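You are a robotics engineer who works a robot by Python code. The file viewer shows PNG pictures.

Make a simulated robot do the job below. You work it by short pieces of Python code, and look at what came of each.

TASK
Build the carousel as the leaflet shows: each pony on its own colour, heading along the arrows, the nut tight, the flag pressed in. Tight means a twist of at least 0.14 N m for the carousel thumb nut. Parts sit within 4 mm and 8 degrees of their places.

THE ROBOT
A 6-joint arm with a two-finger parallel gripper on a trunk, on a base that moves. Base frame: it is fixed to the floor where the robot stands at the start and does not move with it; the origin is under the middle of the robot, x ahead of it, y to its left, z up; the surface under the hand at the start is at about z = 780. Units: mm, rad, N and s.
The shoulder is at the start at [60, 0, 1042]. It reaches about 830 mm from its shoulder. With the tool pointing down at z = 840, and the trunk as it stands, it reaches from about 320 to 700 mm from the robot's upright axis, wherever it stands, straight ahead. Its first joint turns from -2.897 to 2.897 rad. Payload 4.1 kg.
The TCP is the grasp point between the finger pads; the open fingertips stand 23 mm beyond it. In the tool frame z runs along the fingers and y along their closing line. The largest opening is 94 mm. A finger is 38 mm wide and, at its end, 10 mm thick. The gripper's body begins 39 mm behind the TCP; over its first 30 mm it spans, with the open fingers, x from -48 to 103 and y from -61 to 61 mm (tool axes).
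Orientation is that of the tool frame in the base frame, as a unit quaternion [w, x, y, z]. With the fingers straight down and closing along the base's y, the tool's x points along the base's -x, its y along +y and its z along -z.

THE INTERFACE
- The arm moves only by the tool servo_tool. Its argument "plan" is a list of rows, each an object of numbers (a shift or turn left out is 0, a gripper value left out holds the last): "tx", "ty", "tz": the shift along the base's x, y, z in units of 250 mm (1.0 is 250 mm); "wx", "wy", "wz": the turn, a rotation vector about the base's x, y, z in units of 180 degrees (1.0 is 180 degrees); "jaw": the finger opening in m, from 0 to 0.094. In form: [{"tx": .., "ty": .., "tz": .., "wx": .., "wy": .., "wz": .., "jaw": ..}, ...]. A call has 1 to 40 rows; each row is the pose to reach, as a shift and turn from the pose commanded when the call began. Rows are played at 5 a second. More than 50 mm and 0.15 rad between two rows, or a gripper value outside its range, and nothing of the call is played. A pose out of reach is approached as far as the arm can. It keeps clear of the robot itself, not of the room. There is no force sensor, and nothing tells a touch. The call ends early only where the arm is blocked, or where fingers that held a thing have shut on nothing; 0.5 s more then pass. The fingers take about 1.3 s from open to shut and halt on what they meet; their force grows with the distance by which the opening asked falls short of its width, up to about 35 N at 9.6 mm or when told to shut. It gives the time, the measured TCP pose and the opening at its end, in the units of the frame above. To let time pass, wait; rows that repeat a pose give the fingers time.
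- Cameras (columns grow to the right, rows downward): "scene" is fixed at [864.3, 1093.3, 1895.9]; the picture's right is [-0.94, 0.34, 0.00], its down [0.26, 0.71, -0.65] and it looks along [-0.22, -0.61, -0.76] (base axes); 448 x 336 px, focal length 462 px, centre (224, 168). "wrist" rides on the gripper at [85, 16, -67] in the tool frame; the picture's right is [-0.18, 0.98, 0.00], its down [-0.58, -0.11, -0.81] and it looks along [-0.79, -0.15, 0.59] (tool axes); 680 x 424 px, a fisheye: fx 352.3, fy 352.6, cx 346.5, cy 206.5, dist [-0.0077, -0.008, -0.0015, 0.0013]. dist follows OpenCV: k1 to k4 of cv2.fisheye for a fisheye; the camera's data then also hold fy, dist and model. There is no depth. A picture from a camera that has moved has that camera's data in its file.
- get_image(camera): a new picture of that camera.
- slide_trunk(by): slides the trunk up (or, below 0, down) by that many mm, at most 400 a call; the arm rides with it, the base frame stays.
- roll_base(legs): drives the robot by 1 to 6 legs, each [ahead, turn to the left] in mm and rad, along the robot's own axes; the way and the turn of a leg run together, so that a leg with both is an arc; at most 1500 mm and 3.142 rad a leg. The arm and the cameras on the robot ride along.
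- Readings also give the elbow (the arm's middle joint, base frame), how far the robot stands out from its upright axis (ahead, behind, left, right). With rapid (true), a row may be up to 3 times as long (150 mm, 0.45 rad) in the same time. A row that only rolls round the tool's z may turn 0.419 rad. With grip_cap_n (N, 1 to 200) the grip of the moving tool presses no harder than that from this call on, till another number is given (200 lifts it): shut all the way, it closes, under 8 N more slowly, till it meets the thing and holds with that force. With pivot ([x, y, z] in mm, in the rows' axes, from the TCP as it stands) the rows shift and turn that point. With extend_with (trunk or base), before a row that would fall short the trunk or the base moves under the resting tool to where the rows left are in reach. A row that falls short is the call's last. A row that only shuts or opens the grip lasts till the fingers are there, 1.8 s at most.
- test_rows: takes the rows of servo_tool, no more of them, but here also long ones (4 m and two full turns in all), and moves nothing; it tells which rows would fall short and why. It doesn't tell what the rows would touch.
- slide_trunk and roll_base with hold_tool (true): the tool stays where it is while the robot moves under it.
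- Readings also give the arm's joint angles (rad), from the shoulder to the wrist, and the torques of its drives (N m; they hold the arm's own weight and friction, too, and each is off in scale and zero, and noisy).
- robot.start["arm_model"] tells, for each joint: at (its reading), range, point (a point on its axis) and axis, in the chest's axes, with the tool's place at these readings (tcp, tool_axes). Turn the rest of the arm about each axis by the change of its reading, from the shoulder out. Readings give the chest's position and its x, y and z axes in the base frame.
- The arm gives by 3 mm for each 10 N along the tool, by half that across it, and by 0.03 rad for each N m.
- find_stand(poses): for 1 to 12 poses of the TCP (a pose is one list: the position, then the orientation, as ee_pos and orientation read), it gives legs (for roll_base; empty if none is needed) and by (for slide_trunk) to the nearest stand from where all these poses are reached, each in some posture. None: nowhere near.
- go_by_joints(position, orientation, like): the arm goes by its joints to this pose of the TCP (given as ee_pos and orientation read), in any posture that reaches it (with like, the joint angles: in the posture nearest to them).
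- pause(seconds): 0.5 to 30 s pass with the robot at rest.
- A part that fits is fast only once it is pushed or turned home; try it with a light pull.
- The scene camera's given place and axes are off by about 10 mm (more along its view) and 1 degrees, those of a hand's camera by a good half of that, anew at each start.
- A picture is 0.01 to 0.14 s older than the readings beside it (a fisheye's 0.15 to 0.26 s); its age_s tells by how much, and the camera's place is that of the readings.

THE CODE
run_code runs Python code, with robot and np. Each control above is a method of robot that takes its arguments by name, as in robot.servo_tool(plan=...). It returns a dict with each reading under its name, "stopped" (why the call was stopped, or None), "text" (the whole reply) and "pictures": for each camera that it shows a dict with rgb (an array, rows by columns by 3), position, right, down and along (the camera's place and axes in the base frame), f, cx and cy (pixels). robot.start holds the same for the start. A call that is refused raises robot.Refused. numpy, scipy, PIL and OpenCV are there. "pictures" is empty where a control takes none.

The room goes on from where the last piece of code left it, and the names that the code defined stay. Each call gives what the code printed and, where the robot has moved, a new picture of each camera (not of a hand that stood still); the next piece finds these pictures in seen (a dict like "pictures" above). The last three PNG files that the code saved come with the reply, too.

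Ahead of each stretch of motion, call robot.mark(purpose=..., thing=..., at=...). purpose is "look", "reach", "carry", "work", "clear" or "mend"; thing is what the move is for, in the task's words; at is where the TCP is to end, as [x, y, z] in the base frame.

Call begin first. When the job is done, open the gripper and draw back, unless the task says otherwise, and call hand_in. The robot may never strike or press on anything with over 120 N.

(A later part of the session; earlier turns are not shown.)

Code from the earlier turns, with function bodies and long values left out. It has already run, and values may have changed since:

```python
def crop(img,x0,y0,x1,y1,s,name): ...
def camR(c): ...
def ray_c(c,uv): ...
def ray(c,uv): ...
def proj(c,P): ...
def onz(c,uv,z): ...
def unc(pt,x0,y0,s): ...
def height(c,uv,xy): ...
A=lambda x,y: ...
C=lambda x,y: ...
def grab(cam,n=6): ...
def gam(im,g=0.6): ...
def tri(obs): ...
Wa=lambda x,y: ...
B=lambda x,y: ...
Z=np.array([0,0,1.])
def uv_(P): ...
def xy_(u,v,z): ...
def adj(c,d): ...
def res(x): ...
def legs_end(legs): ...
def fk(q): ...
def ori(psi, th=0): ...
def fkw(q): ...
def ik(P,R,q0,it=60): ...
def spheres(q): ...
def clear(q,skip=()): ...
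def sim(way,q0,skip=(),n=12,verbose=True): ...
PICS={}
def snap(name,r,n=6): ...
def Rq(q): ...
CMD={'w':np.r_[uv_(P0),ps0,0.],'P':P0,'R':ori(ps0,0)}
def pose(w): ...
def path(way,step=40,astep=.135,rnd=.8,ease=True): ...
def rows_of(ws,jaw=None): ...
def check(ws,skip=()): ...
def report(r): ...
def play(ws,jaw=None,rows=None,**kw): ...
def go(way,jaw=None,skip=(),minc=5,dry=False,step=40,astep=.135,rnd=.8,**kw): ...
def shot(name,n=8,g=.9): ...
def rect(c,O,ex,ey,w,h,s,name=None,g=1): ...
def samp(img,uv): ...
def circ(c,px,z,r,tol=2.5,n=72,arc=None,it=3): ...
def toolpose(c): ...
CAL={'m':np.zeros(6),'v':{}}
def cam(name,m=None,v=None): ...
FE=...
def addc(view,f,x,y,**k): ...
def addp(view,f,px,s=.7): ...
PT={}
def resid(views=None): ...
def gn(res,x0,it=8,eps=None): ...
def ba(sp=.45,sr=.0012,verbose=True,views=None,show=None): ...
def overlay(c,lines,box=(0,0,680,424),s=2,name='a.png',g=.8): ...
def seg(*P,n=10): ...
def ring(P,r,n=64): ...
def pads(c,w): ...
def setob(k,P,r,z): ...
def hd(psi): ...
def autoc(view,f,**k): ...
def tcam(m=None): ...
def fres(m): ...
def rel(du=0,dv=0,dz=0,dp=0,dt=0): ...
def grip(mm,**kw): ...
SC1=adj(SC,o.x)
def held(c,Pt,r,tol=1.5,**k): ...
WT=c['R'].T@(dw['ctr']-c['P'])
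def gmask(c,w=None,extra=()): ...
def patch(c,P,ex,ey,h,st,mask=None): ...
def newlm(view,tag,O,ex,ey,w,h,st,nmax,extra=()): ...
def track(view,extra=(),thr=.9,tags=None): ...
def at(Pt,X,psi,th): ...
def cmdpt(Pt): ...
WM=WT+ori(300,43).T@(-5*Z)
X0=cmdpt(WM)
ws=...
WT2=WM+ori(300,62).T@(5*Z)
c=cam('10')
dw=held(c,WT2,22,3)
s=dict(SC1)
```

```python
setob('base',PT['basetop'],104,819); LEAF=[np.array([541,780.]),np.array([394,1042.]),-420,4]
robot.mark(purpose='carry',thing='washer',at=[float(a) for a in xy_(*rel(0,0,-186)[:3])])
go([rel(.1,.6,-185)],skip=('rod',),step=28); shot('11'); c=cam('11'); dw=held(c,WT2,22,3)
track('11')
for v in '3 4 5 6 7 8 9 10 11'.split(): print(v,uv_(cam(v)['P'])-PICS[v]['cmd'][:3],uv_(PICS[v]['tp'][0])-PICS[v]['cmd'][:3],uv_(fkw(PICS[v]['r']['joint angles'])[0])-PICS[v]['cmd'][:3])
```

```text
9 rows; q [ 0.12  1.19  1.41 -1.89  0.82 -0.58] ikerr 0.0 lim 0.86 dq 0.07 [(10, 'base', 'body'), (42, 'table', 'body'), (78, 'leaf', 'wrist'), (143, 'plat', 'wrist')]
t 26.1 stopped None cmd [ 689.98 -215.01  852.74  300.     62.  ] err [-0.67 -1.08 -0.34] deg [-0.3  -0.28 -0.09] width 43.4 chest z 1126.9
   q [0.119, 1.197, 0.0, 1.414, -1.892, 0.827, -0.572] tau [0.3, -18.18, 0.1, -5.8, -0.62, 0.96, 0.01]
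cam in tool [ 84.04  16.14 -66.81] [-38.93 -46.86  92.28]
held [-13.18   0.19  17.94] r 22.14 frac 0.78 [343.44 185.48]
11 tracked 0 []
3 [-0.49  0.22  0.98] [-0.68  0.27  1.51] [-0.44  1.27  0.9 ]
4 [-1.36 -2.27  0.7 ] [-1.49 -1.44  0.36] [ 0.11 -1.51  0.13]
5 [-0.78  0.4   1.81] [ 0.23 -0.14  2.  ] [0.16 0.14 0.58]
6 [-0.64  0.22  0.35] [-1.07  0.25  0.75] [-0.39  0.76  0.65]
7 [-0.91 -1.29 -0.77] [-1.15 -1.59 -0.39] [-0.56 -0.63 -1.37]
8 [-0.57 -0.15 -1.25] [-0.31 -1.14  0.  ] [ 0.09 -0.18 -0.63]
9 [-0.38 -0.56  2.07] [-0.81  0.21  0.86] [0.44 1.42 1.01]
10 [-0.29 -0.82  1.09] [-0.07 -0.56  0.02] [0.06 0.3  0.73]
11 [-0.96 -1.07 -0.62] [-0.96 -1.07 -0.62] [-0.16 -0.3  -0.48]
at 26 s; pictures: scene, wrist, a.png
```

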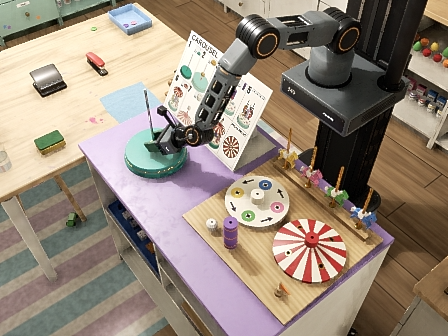

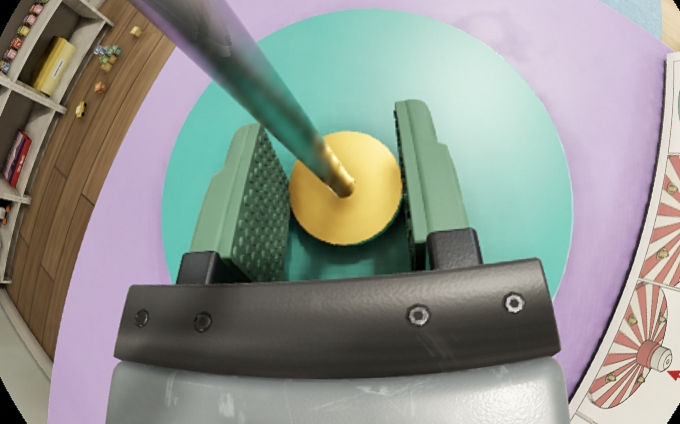

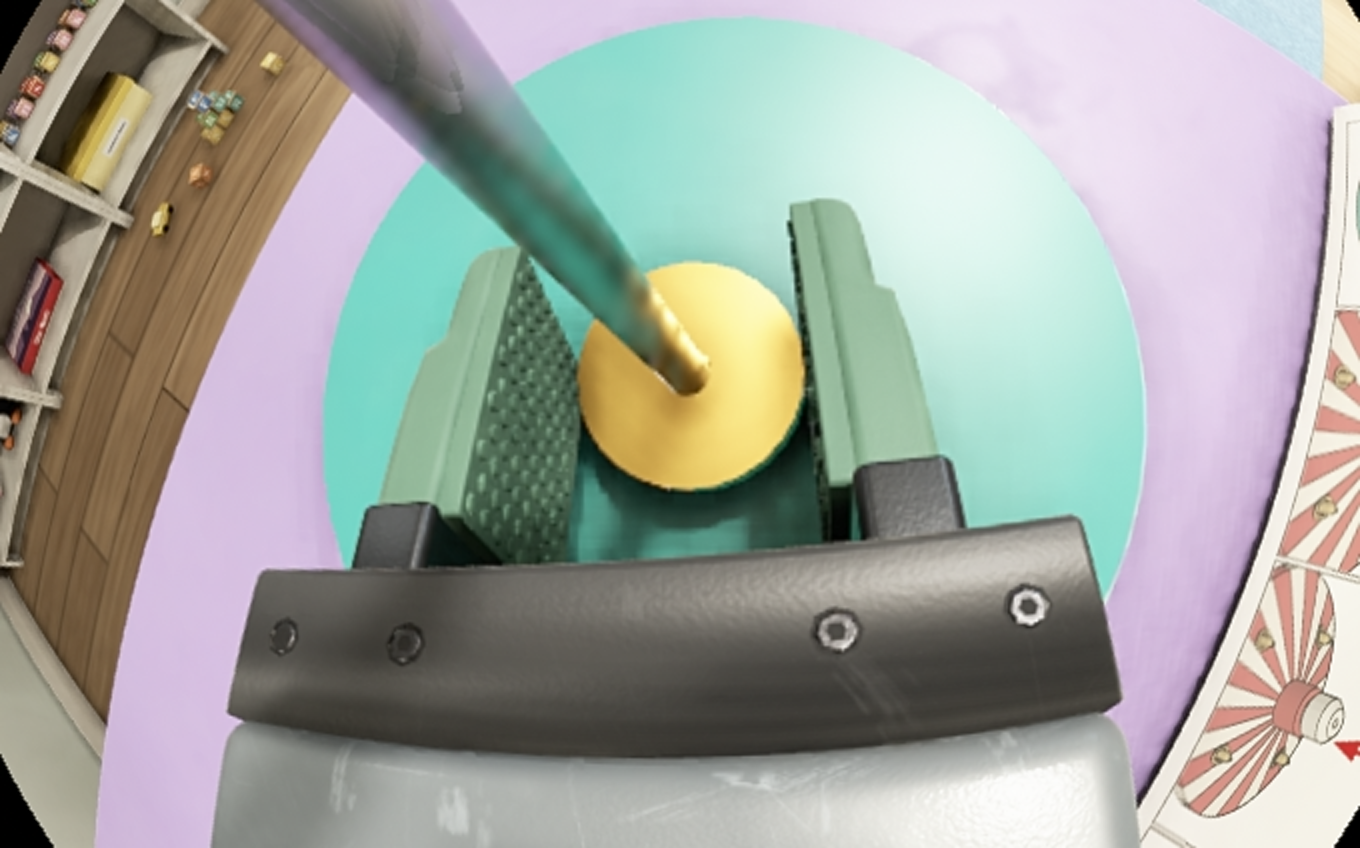

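```python
for v in ('11','8','9','7','2'):
    c=cam(v); d=circ(c,proj(c,PT['basetop'])[0],819,97,3,n=180); print(v,uv_(d['ctr']),d['r'],d['frac'],c['position'][2]-819)
print(uv_(dw['ctr']))
a=np.hstack([PICS['s_3']['img'][80:190,115:200],PICS['s_11']['img'][80:190,115:200],128+2*(PICS['s_11']['img']-PICS['s_3']['img'])[80:190,115:200]]); crop(a,0,0,255,110,6,'a.png')
```

```text
11 [ 692.93 -223.67  819.  ] 96.89153375825559 0.4722222222222222 142.138318101947
8 [ 695.44 -222.67  819.  ] 97.96142269192995 0.5166666666666667 387.46937618429934
9 [ 695.07 -222.53  819.  ] 97.90010234283992 0.55 377.7628953061053
7 [ 695.26 -223.62  819.  ] 97.46670193709188 0.45 405.872738684664
2 [ 694.07 -223.29  819.  ] 97.13408947614163 0.8444444444444444 368.2313683339207
[ 693.75 -224.63  832.11]
at 26 s; pictures: a.png
```

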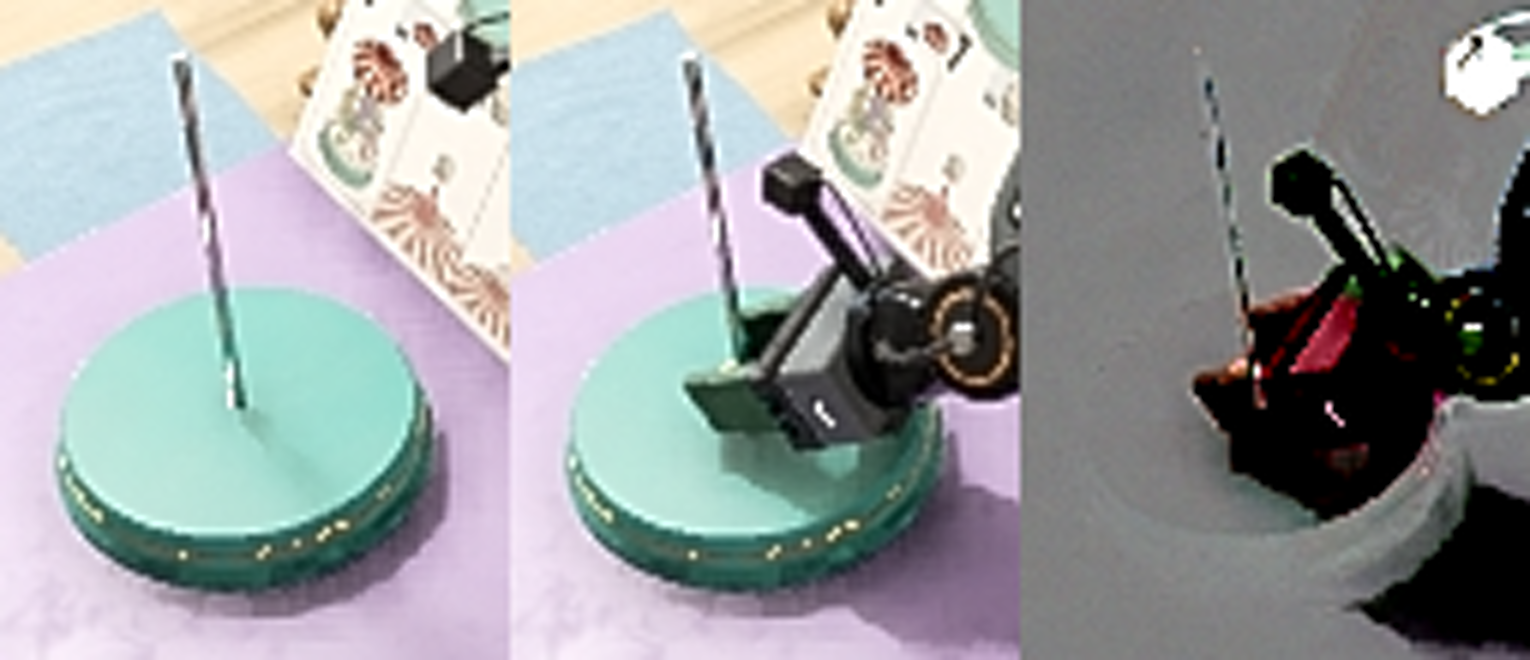

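```python
def showarm(view,box,s=6,name='a.png'):
    sc_=dict(SC1); sc_['img']=PICS['s_'+view]['img']; a=np.linspace(0,2*np.pi,40); R=camR(sc_)
    L=[((c+r*(np.cos(a)[:,None]*R[:,0]+np.sin(a)[:,None]*R[:,1])) if r>0 else [c],(255,0,0)) for c,r,n in spheres(np.array(PICS[view]['r']['joint angles']))]
    overlay(sc_,L,box,s,name,.6)
showarm('11',(135,5,345,175),6); showarm('6',(225,60,365,295),6,'b.png')
```

```text
at 26 s; pictures: a.png, b.png
```

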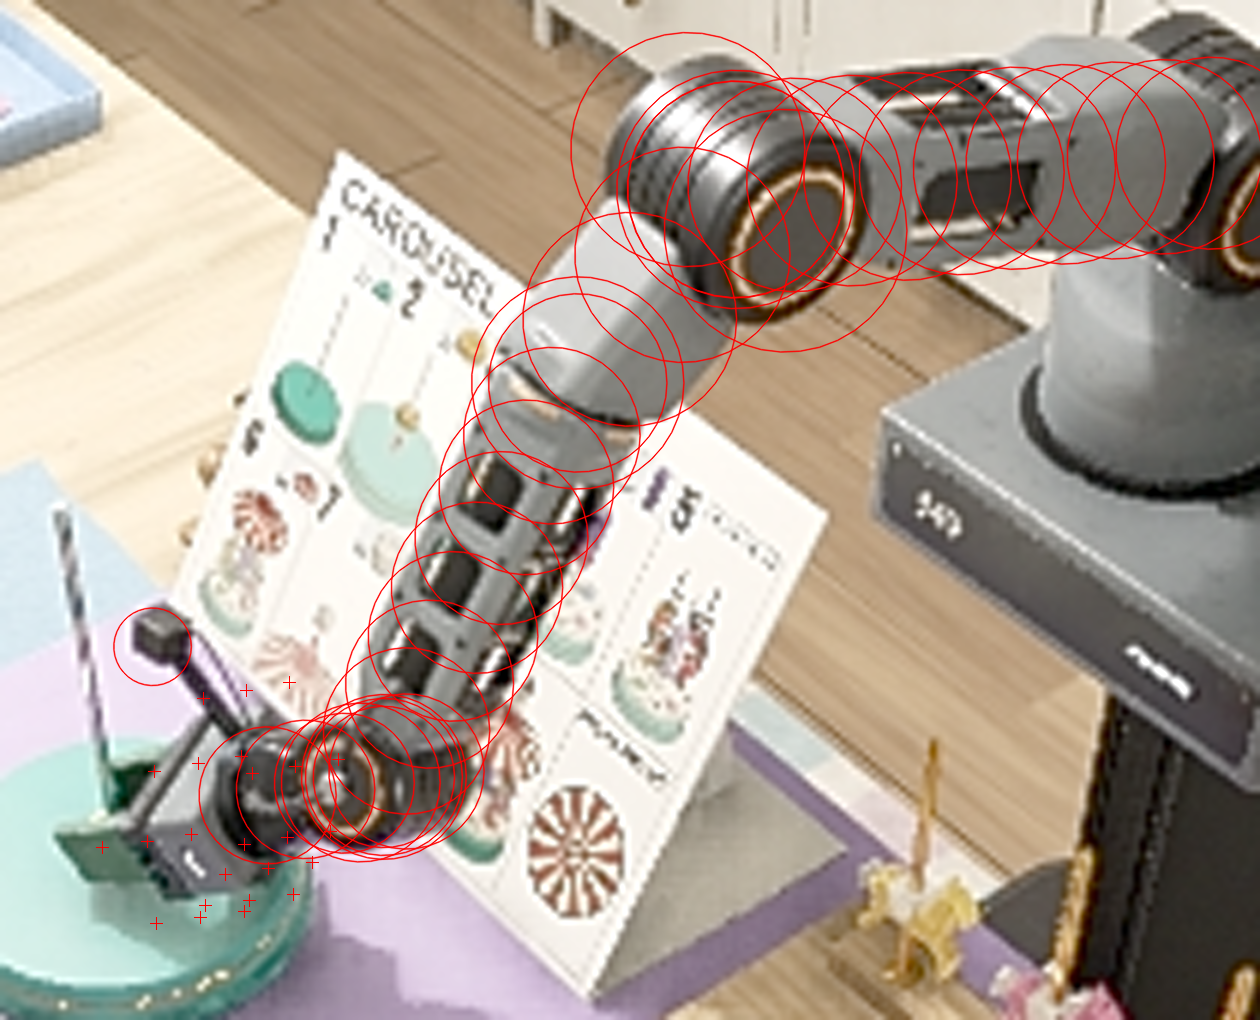

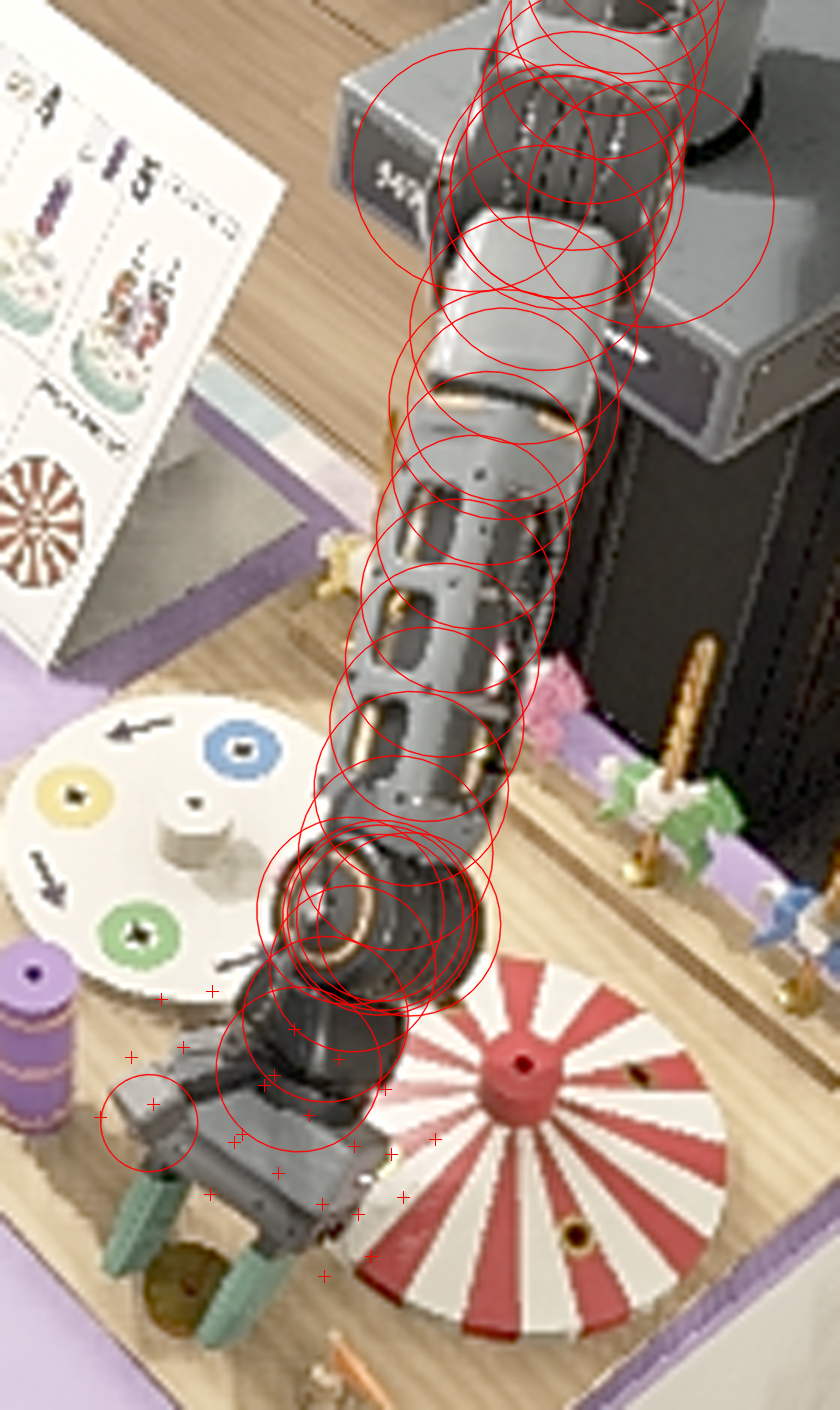

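```python
def mark(purpose,thing,w): robot.mark(purpose=purpose,thing=thing,at=[round(float(a),1) for a in xy_(*w[:3])])
mark('clear','washer',CMD['w'])
grip(66,grip_cap_n=200)
w=uv_(PT['hub'])[:2]-7*hd(295)
mark('reach','platform',[*w,836])
way=[rel(*(-55*hd(300)),45),(610,20,950,297,62),(*w,905,295,62)]
go(way,dry=True); go(way); shot('12');
```

```text
t 26.8 stopped None cmd [ 689.98 -215.01  852.74  300.     62.  ] err [ 0.33 -0.05  1.46] deg [0.1  0.14 0.08] width 66.5 chest z 1126.9
   q [0.119, 1.192, 0.0, 1.414, -1.881, 0.82, -0.585] tau [0.03, -17.64, 0.04, -4.99, -0.47, 0.89, 0.02]
13 rows; q [-0.68  1.04  1.54 -1.12  1.28 -0.57] ikerr 0.0 lim 0.73 dq 0.09 [(19, 'base', 'body'), (22, 'rod', 'cam'), (33, 'pg', 'wrist'), (51, 'table', 'body')]
every row is in reach
13 rows; q [-0.68  1.04  1.54 -1.12  1.28 -0.57] ikerr 0.0 lim 0.73 dq 0.09 [(19, 'base', 'body'), (22, 'rod', 'cam'), (33, 'pg', 'wrist'), (51, 'table', 'body')]
t 30.0 stopped None cmd [568.76 155.84 905.   295.    62.  ] err [-4.21  0.16 -1.3 ] deg [ 0.2  -0.14  0.09] width 66.5 chest z 1126.9
   q [-0.688, 1.035, 0.0, 1.55, -1.119, 1.272, -0.564] tau [0.62, -16.8, 0.47, -4.17, -0.71, 0.79, -0.01]
cam in tool [ 84.8   16.   -65.71] [-38.65 -46.67  92.28]
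at 30 s; pictures: scene, wrist, a.png
```

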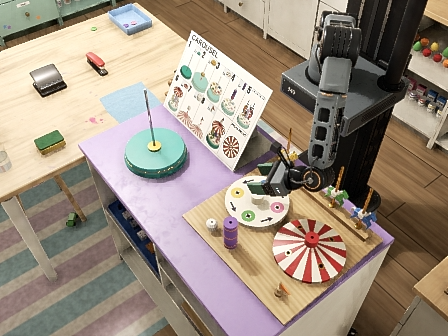

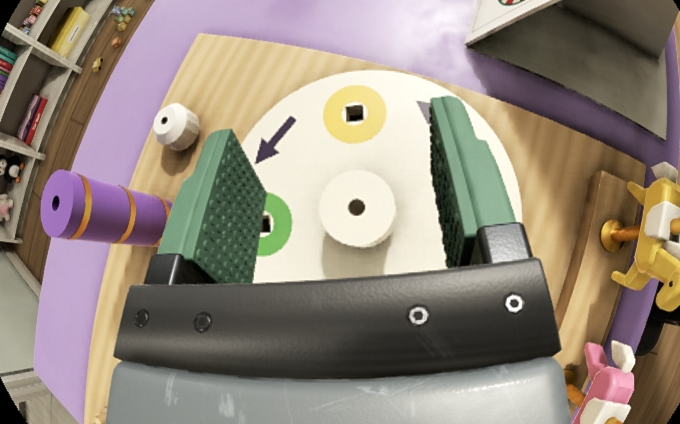

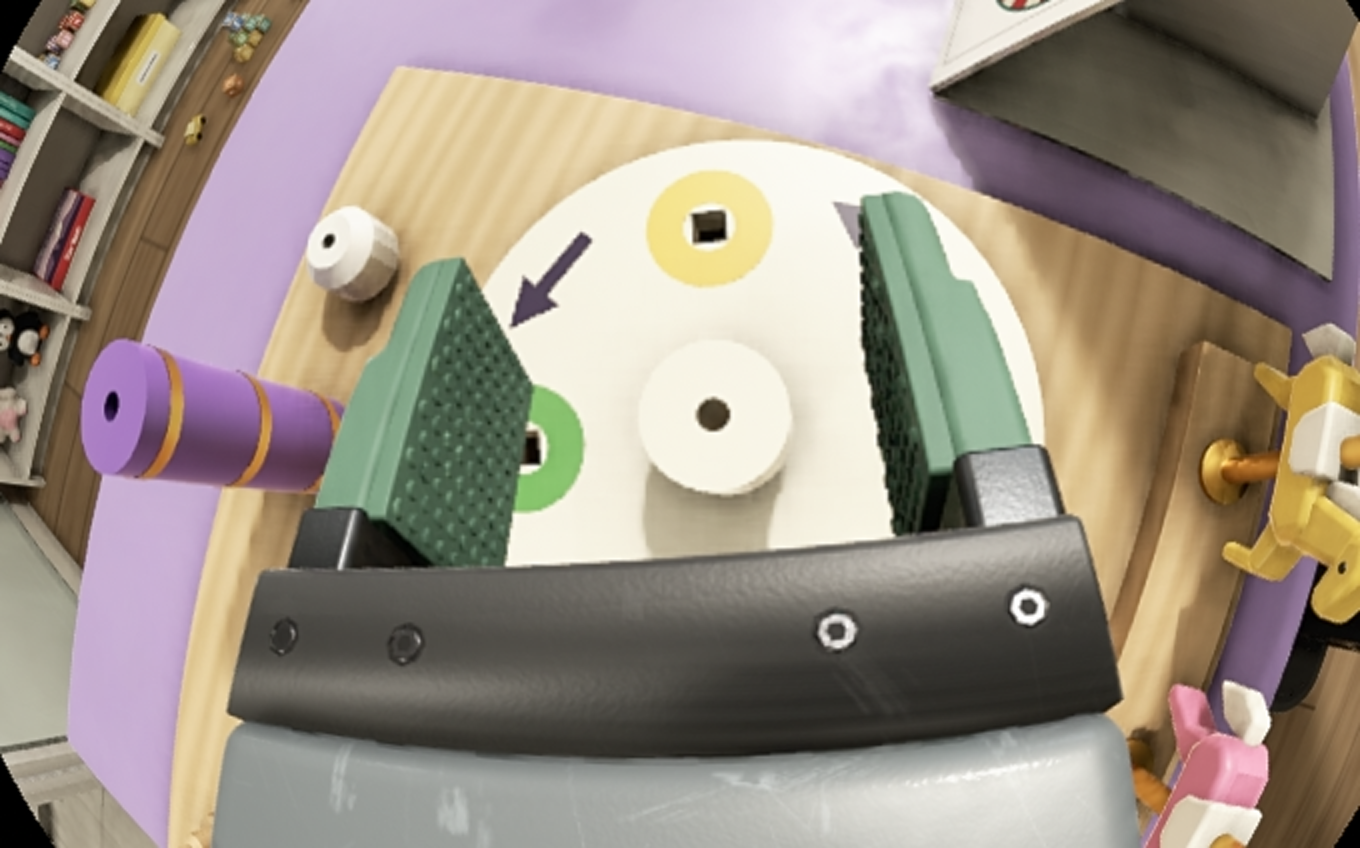

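```python
for f in ('hub','yellow','sleeve'): autoc('12',f)
FE['nut']=(818,3); addc('12','nut',328,241,tol=1.5); addp('12','bc1',Wa(397,66),1)
ba(sr=.002,sp=.6,show=['hub','yellow','sleeve','nut','rodtop','bc1'])
c=cam('12'); print(uv_(c['P'])-CMD['w'][:3])
for r_ in (4.1,19): d=circ(c,proj(c,PT['hub'])[0],PT['hub'][2],r_,1.5); print(uv_(d['ctr']),d['r'],d['frac'])
c=cam('4'); d=circ(c,proj(c,PT['sleeve'])[0],PT['sleeve'][2],4.2,1.5); print(uv_(d['ctr']),d['r'],d['frac'])
c=cam('11'); X=dw['ctr']; n=np.cross(X-c['position'],Z); n/=np.linalg.norm(n)
rect(c,X+110*Z-10*n,n,-Z,20,115,10,'a.png')
a=np.hstack([PICS['s_11']['img'][120:240,270:390],PICS['s_12']['img'][120:240,270:390]]); crop(a,0,0,240,120,6,'b.png')
crop(PICS['12']['img'],300,75,410,255,7,'c.png')
```

```text
12 hub [ 3.09 -0.81] r 4.27 frac 1.00
12 yellow [ 2.42 -0.04] r 20.67 frac 1.00
12 sleeve [ 2.07 -1.45] r 19.75 frac 0.79
12 nut [ 0.19 -0.25] r 2.78 frac 1.00
chi2 78.9 dof 186 mount [ 2.8   4.69 -0.95] [ 0.16 -0.08 -0.34] sd [0.56 0.42 0.59] [0.08 0.07 0.08]
6 [ 0.43 -0.02 -0.64] [ 0.11 -0.04  0.08] maxres 0.30
7 [ 0.18  0.27 -0.41] [0.08 0.36 0.24] maxres 0.16
8 [-0.33  1.02 -1.24] [-0.   -0.02 -0.02] maxres 0.25
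9 [ 0.39 -0.78  1.28] [ 0.02 -0.04 -0.05] maxres 0.22
10 [-0.27 -0.31  1.26] [-0.05 -0.03 -0.04] maxres 0.18
12 [0.64 0.61 0.36] [-0.   -0.05  0.07] maxres 0.13
hub [571.34 149.27 832.78] [0.36 0.4  0.9 ]
yellow [599.33  89.38 802.76] [0.38 0.41 0.91]
sleeve [727.14 209.46 891.73] [0.42 0.43 0.84]
bc1 [775.89  39.92 785.43] [1.11 0.84 1.43]
nut [734.16 133.68 816.33] [0.78 0.47 1.12]
rodtop [ 694.14 -224.1  1062.95] [0.48 0.45 1.2 ]
[-3.46  0.11 -1.12]
[571.31 149.25 832.78] 4.302355018752854 1.0
[571.33 149.24 832.78] 20.056272746610336 0.7361111111111112
[727.16 209.42 891.73] 4.370916951214651 1.0
at 30 s; pictures: a.png, b.png, c.png
```

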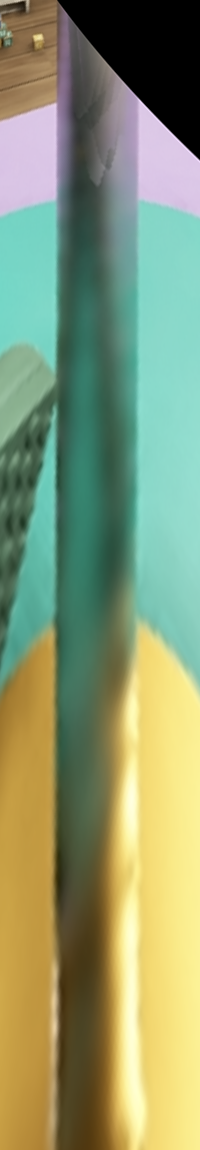

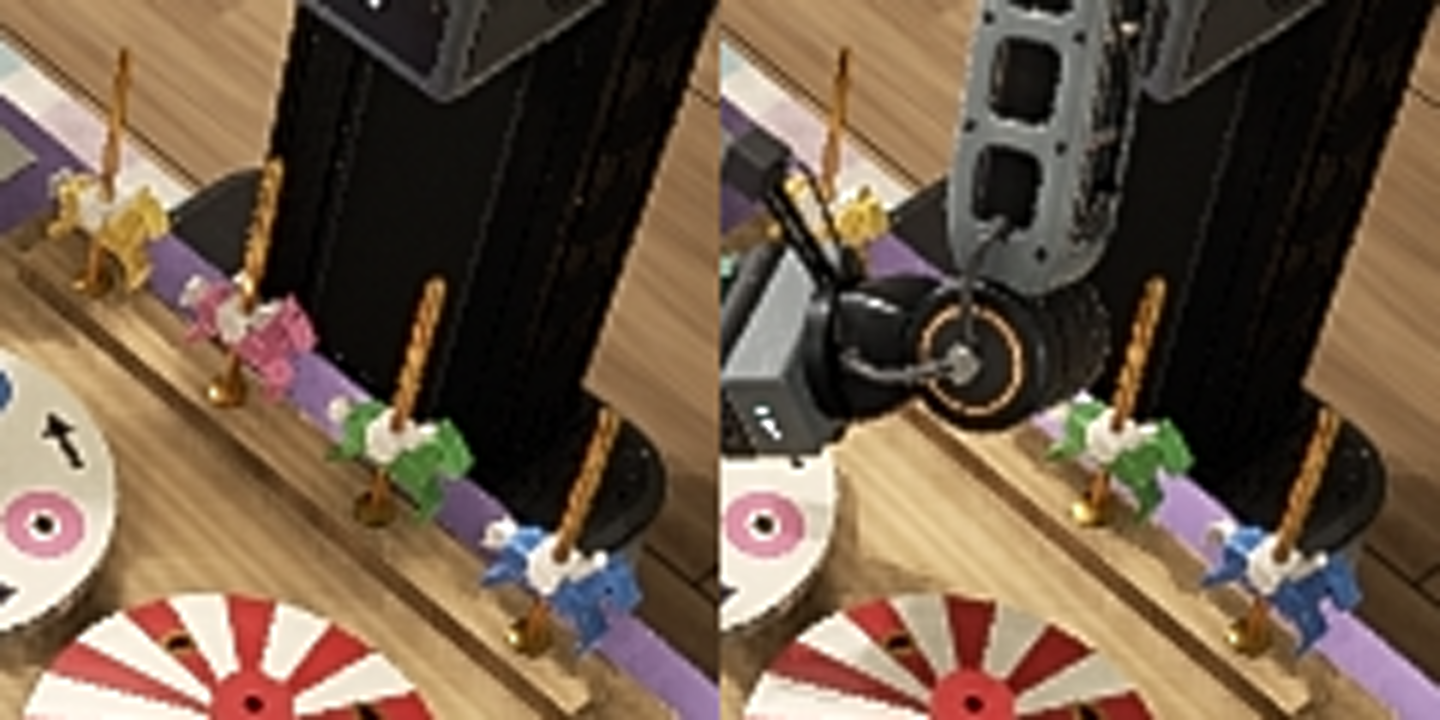

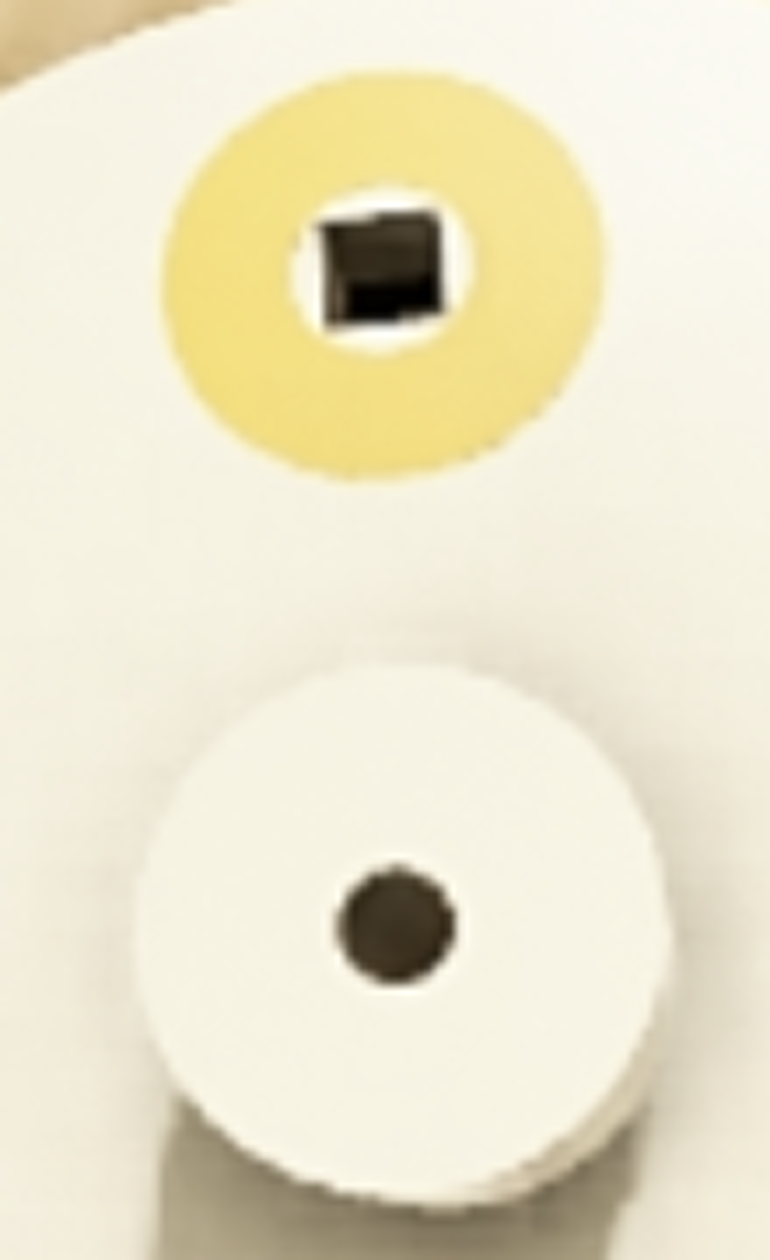

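```python
w=uv_(PT['hub'])[:2]-7*hd(295); setob('plat',PT['hub'],98,803); setob('hub',PT['hub'],20,833)
r=go([(*w,835.5,295,62)],step=25); shot('13'); c=cam('13'); d=autoc('13','hub'); autoc('13','yellow')
HT=c['R'].T@(onz(c,d['px'],PT['hub'][2])-c['P']); print('hub in tool',HT)
if abs(HT[1])<2: grip(0); shot('14')
```

```text
5 rows; q [-0.68  1.23  1.42 -1.14  1.25 -0.51] ikerr 0.0 lim 0.73 dq 0.06 [(8, 'plat', 'body'), (24, 'table', 'body'), (26, 'pg', 'fore'), (36, 'roof', 'body')]
t 31.3 stopped None cmd [568.38 155.61 835.5  295.    62.  ] err [-0.4  -0.41  0.3 ] deg [ 0.16 -0.19  0.05] width 66.5 chest z 1126.9
   q [-0.684, 1.227, 0.0, 1.422, -1.14, 1.244, -0.504] tau [-0.07, -17.02, 0.43, -4.1, -0.59, 0.82, 0.05]
cam in tool [ 83.38  16.82 -65.46] [-38.71 -46.82  92.26]
13 hub [ 3.98 -0.33] r 4.27 frac 1.00
13 yellow [2.98 1.94] r 20.37 frac 1.00
hub in tool [1.12 0.28 6.65]
t 32.4 stopped None cmd [568.38 155.61 835.5  295.    62.  ] err [-0.39 -0.09  0.2 ] deg [ 0.2  -0.14  0.09] width 39.4 chest z 1126.9
   q [-0.686, 1.227, 0.0, 1.421, -1.14, 1.244, -0.504] tau [-0.22, -16.82, 0.19, -3.92, -0.52, 0.81, 0.03]
cam in tool [ 83.39  16.85 -65.59] [-38.64 -46.81  92.31]
at 32 s; pictures: scene, wrist, a.png
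```

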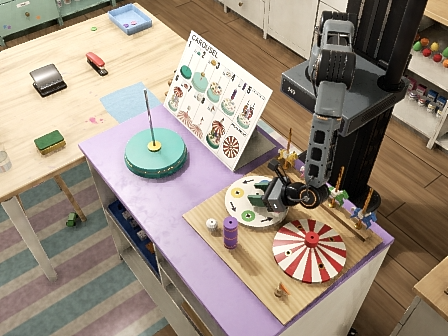

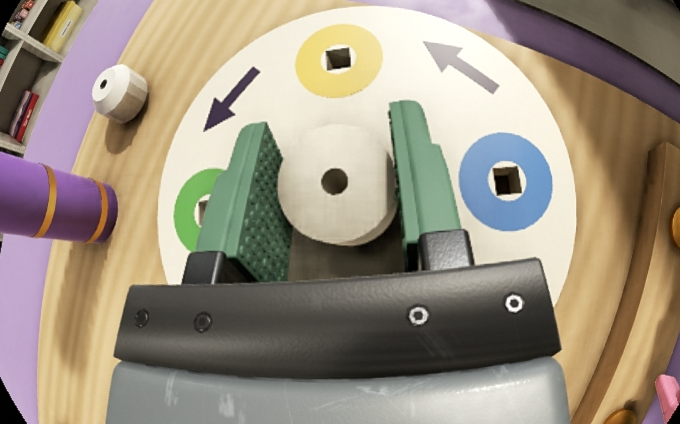

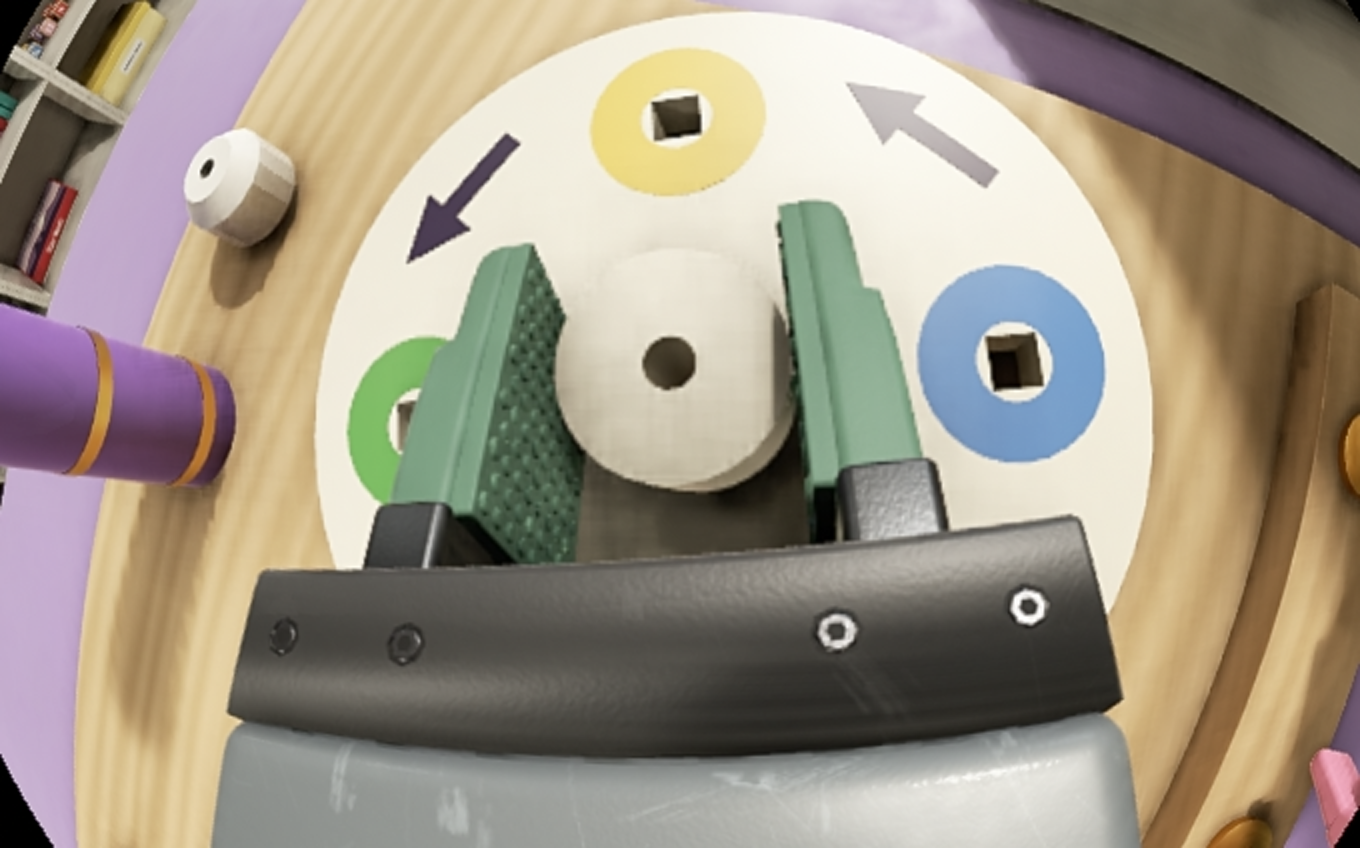

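```python
autoc('13','nut',tol=1.5); ba(sr=.002,sp=.6,show=['hub','yellow','nut','rodtop'])
CAL['v']['14']=CAL['v']['13'].copy(); PICS['14']['tp']=PICS['13']['tp']
c=cam('14'); PLT={}
for f in ('hub','yellow','blue','green'):
    d=held(c,c['R'].T@(PT[f]-c['P']),FE[f][1],2); PLT[f]=c['R'].T@(d['ctr']-c['P'])
PLT['pink']=c['R'].T@(PT['pink']-c['P']); UPT=c['R'].T@Z
HB=PLT['hub']-46.5*UPT
tgt=at(HB,PT['rodtop']+7*Z,295,62); print(tgt)
mark('carry','platform',[*tgt[:2],879])
go([rel(0,0,120),(630,20,1100,295,62),(670,-110,1130,295,62),tgt],skip=('plat','hub'),step=36); shot('15'); c=cam('15')
for f in ('hub','yellow','blue','green'): held(c,PLT[f],FE[f][1],2)
```

```text
13 nut [ 0.78 -0.06] r 0.59 frac 0.92
chi2 98.1 dof 192 mount [ 2.43  4.46 -0.89] [ 0.23 -0.07 -0.38] sd [0.55 0.39 0.56] [0.08 0.07 0.07]
7 [ 0.13  0.28 -0.36] [0.08 0.37 0.24] maxres 0.16
8 [-0.35  1.03 -1.12] [-0.01 -0.01 -0.02] maxres 0.25
9 [ 0.37 -0.78  1.4 ] [ 0.02 -0.03 -0.05] maxres 0.21
10 [-0.33 -0.28  1.36] [-0.04 -0.02 -0.04] maxres 0.18
12 [0.19 0.48 0.22] [ 0.09 -0.04  0.1 ] maxres 0.34
13 [0.75 0.27 0.4 ] [-0.17  0.01 -0.  ] maxres 0.40
hub [571.16 149.07 832.39] [0.34 0.37 0.83]
yellow [599.16  89.39 801.72] [0.36 0.38 0.81]
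nut [733.64 133.91 816.56] [0.76 0.43 0.99]
rodtop [ 694.25 -223.96 1062.76] [0.46 0.43 1.19]
held [ 0.97 -0.42  8.08] r 4.48 frac 0.99 [334.16 180.94]
held [ 5.29 -0.13 81.69] r 21.24 frac 1.00 [337.69  58.16]
held [-25.66  66.51  21.94] r 21.16 frac 1.00 [507.06 180.1 ]
held [-25.6  -67.11  22.5 ] r 20.98 frac 0.51 [207.97 211.8 ]
[ 690.76 -217.27 1119.2   295.     62.  ]
18 rows; q [ 0.11  0.64  1.51 -1.39  0.86 -1.21] ikerr 0.0 lim 0.71 dq 0.09 [(30, 'pg', 'fore'), (38, 'table', 'body'), (46, 'roof', 'body'), (48, 'roof2', 'body')]
t 36.5 stopped None cmd [ 690.76 -217.27 1119.2   295.     62.  ] err [-0.58  0.66  1.  ] deg [ 0.2  -0.14  0.09] width 39.4 chest z 1126.9
   q [0.106, 0.635, 0.0, 1.511, -1.389, 0.859, -1.204] tau [-0.19, -17.45, 0.17, -7.91, -1.25, 0.55, 0.03]
cam in tool [ 85.45  17.41 -66.84] [-38.76 -46.72  92.29]
held [ 0.97 -0.38  8.09] r 4.45 frac 1.00 [334.25 180.91]
held [ 5.27 -0.08 81.66] r 21.18 frac 1.00 [337.82  58.21]
held [-25.68  66.51  21.9 ] r 21.10 frac 1.00 [507.07 180.2 ]
held [-25.63 -67.02  22.44] r 21.03 frac 0.51 [208.14 211.91]
at 36 s; pictures: scene, wrist, a.png
```

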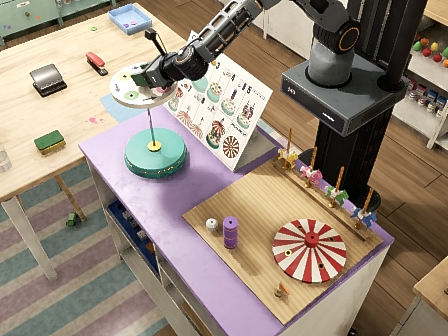

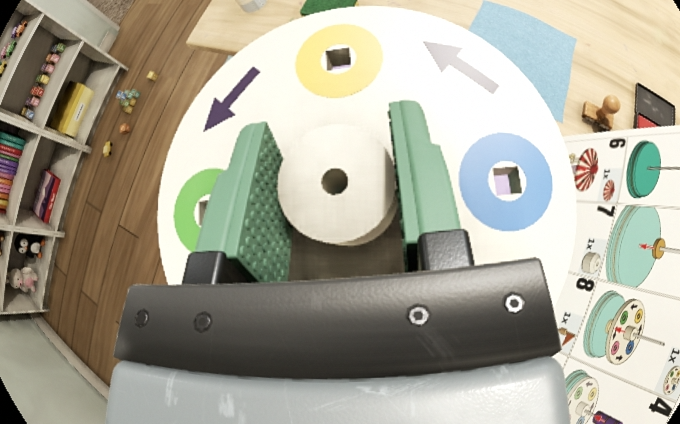

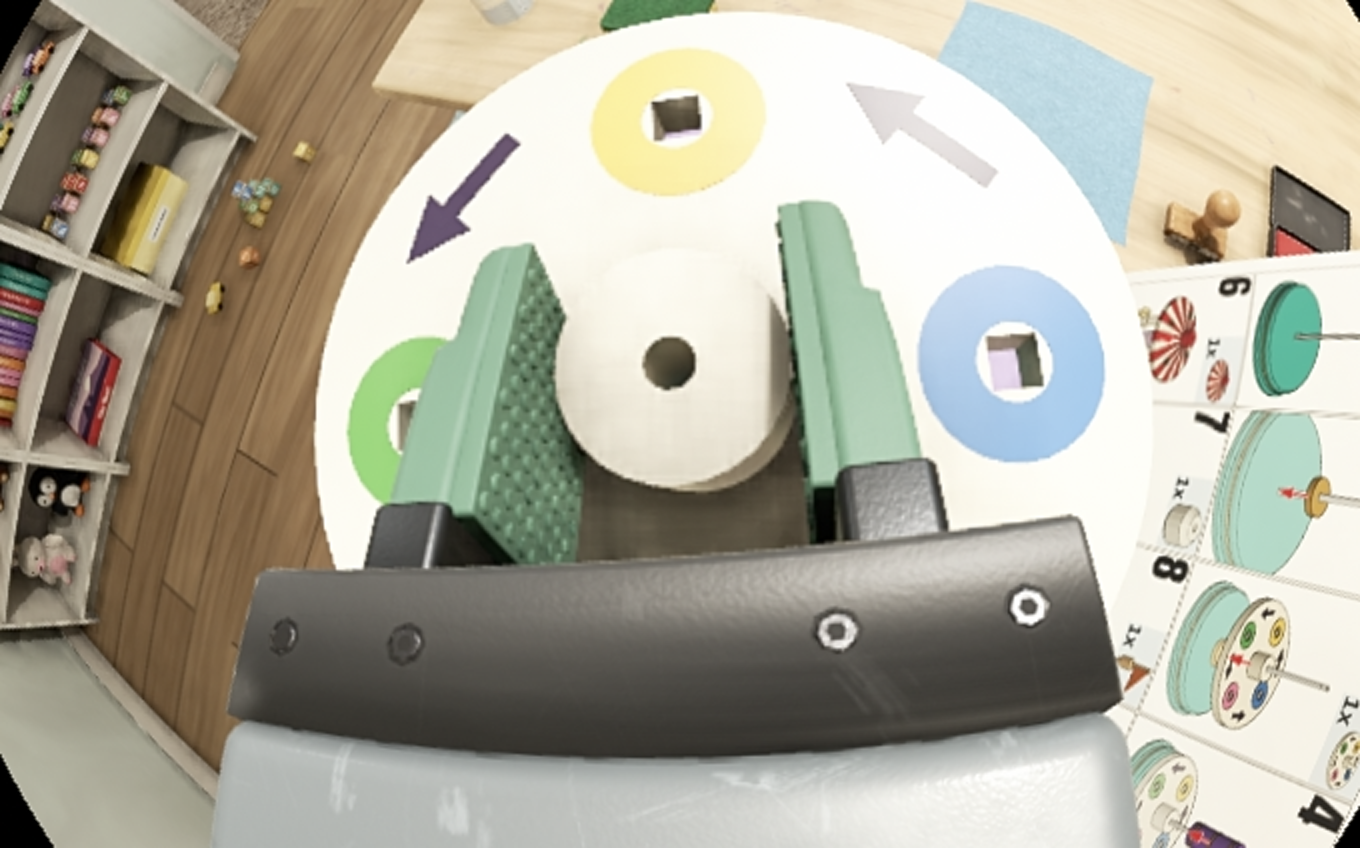

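```python
for v in ('3','12','13','14'):
    c=cam(v); print(v,uv_(c['position']))
    for f,r_ in (('hub',20),('yellow',20.7),('blue',20.7)):
        d=circ(c,proj(c,PT[f])[0],PT[f][2],r_,2); print('  ',f,d['px'],uv_(d['ctr']),'%.2f %.2f'%(d['r'],d['frac']))
    d=circ(c,proj(c,PT['hub']-30*Z)[0],PT['hub'][2]-30,96,3,n=180); print('   rim',uv_(d['ctr']),'%.2f %.2f'%(d['r'],d['frac']))
crop(128+(PICS['14']['img']-PICS['13']['img']),0,0,680,424,2,'a.png')
```

```text
3 [ 678.23   10.45 1179.81]
   hub [281.57  75.58] [571.56 149.13 832.39] 20.14 0.81
   yellow [321.37  22.2 ] [599.18  89.3  801.72] 20.84 1.00
   blue [331.41  96.17] [511.55 121.34 802.25] 20.71 1.00
   rim [571.54 149.05 802.39] 98.37 0.72
12 [ 538.13  164.06 1012.33]
   hub [356.13 206.9 ] [571.1  149.2  832.39] 20.05 0.74
   yellow [353.95 112.81] [599.37  89.19 801.72] 20.90 1.00
   blue [470.44 199.4 ] [512.32 119.52 802.25] 21.73 0.28
   rim [571.11 149.38 802.39] 98.14 0.44
13 [541.84 163.58 943.93]
   hub [335.57 184.14] [571.17 149.08 832.39] 19.61 0.72
   yellow [338.53  62.35] [599.02  89.57 801.72] 20.76 0.99
   blue [504.54 182.53] [512.15 121.41 802.25] 20.66 0.53
   rim [571.2  149.02 802.39] 96.66 0.57
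14 [541.84 163.58 943.93]
   hub [335.46 179.94] [571.7  147.77 832.39] 20.71 0.36
   yellow [337.69  58.16] [600.27  87.42 801.72] 21.24 1.00
   blue [507.06 180.1 ] [511.36 120.03 802.25] 21.16 1.00
   rim [571.74 148.19 802.39] 98.90 0.63
at 36 s; pictures: a.png
```

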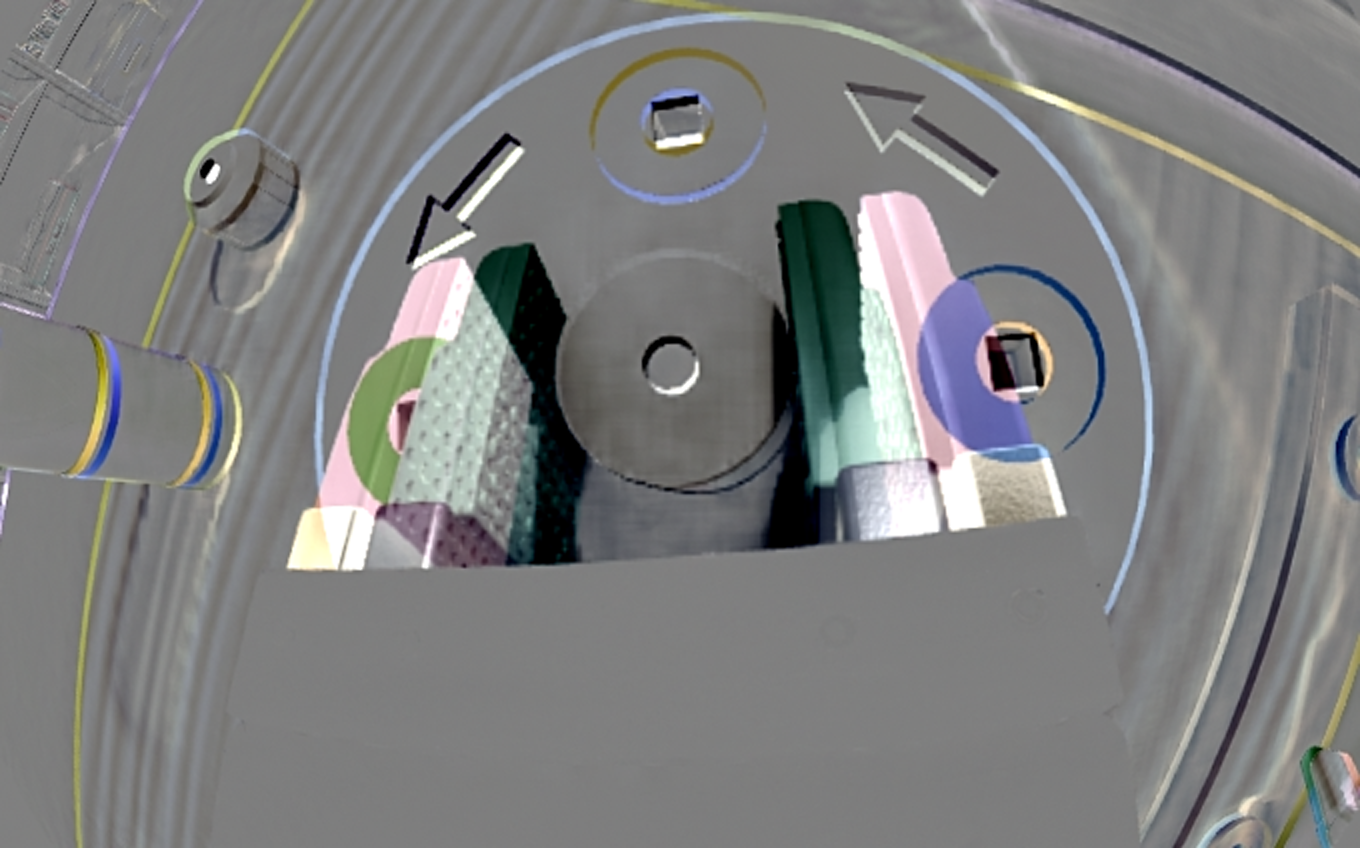

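```python
n=grab('wrist',8); print(n['age_s'],PICS['15']['age_s'],n['position'],PICS['15']['position'],n['sd'],PICS['15']['sd'],[ (k,round(PICS[k]['sd'],2),PICS[k]['age_s']) for k in PICS if k[0]!='s'])
crop(128+2*(n['img']-PICS['15']['img']),0,0,680,424,2,'a.png')
r_=robot.get_image(camera='wrist'); print({k:v for k,v in r_.items() if k!='pictures'})
```

```text
0.208 0.208 [ 697.1   27.  1227. ] [ 697.1   27.  1227. ] 5.407446384429932 4.289479732513428 [('0', 3.57, 0.198), ('1', 4.82, 0.19), ('2', 5.28, 0.196), ('3', 5.81, 0.203), ('4', 4.28, 0.19), ('5', 7.48, 0.208), ('6', 9.36, 0.194), ('7', 5.11, 0.217), ('8', 5.82, 0.219), ('9', 6.41, 0.22), ('10', 5.93, 0.191), ('11', 9.14, 0.194), ('12', 6.56, 0.199), ('13', 5.55, 0.201), ('14', 5.57, 0.219), ('15', 4.29, 0.208)]
{'stopped': None, 'text': 'taken', 'taken': ''}
at 36 s; pictures: a.png
```

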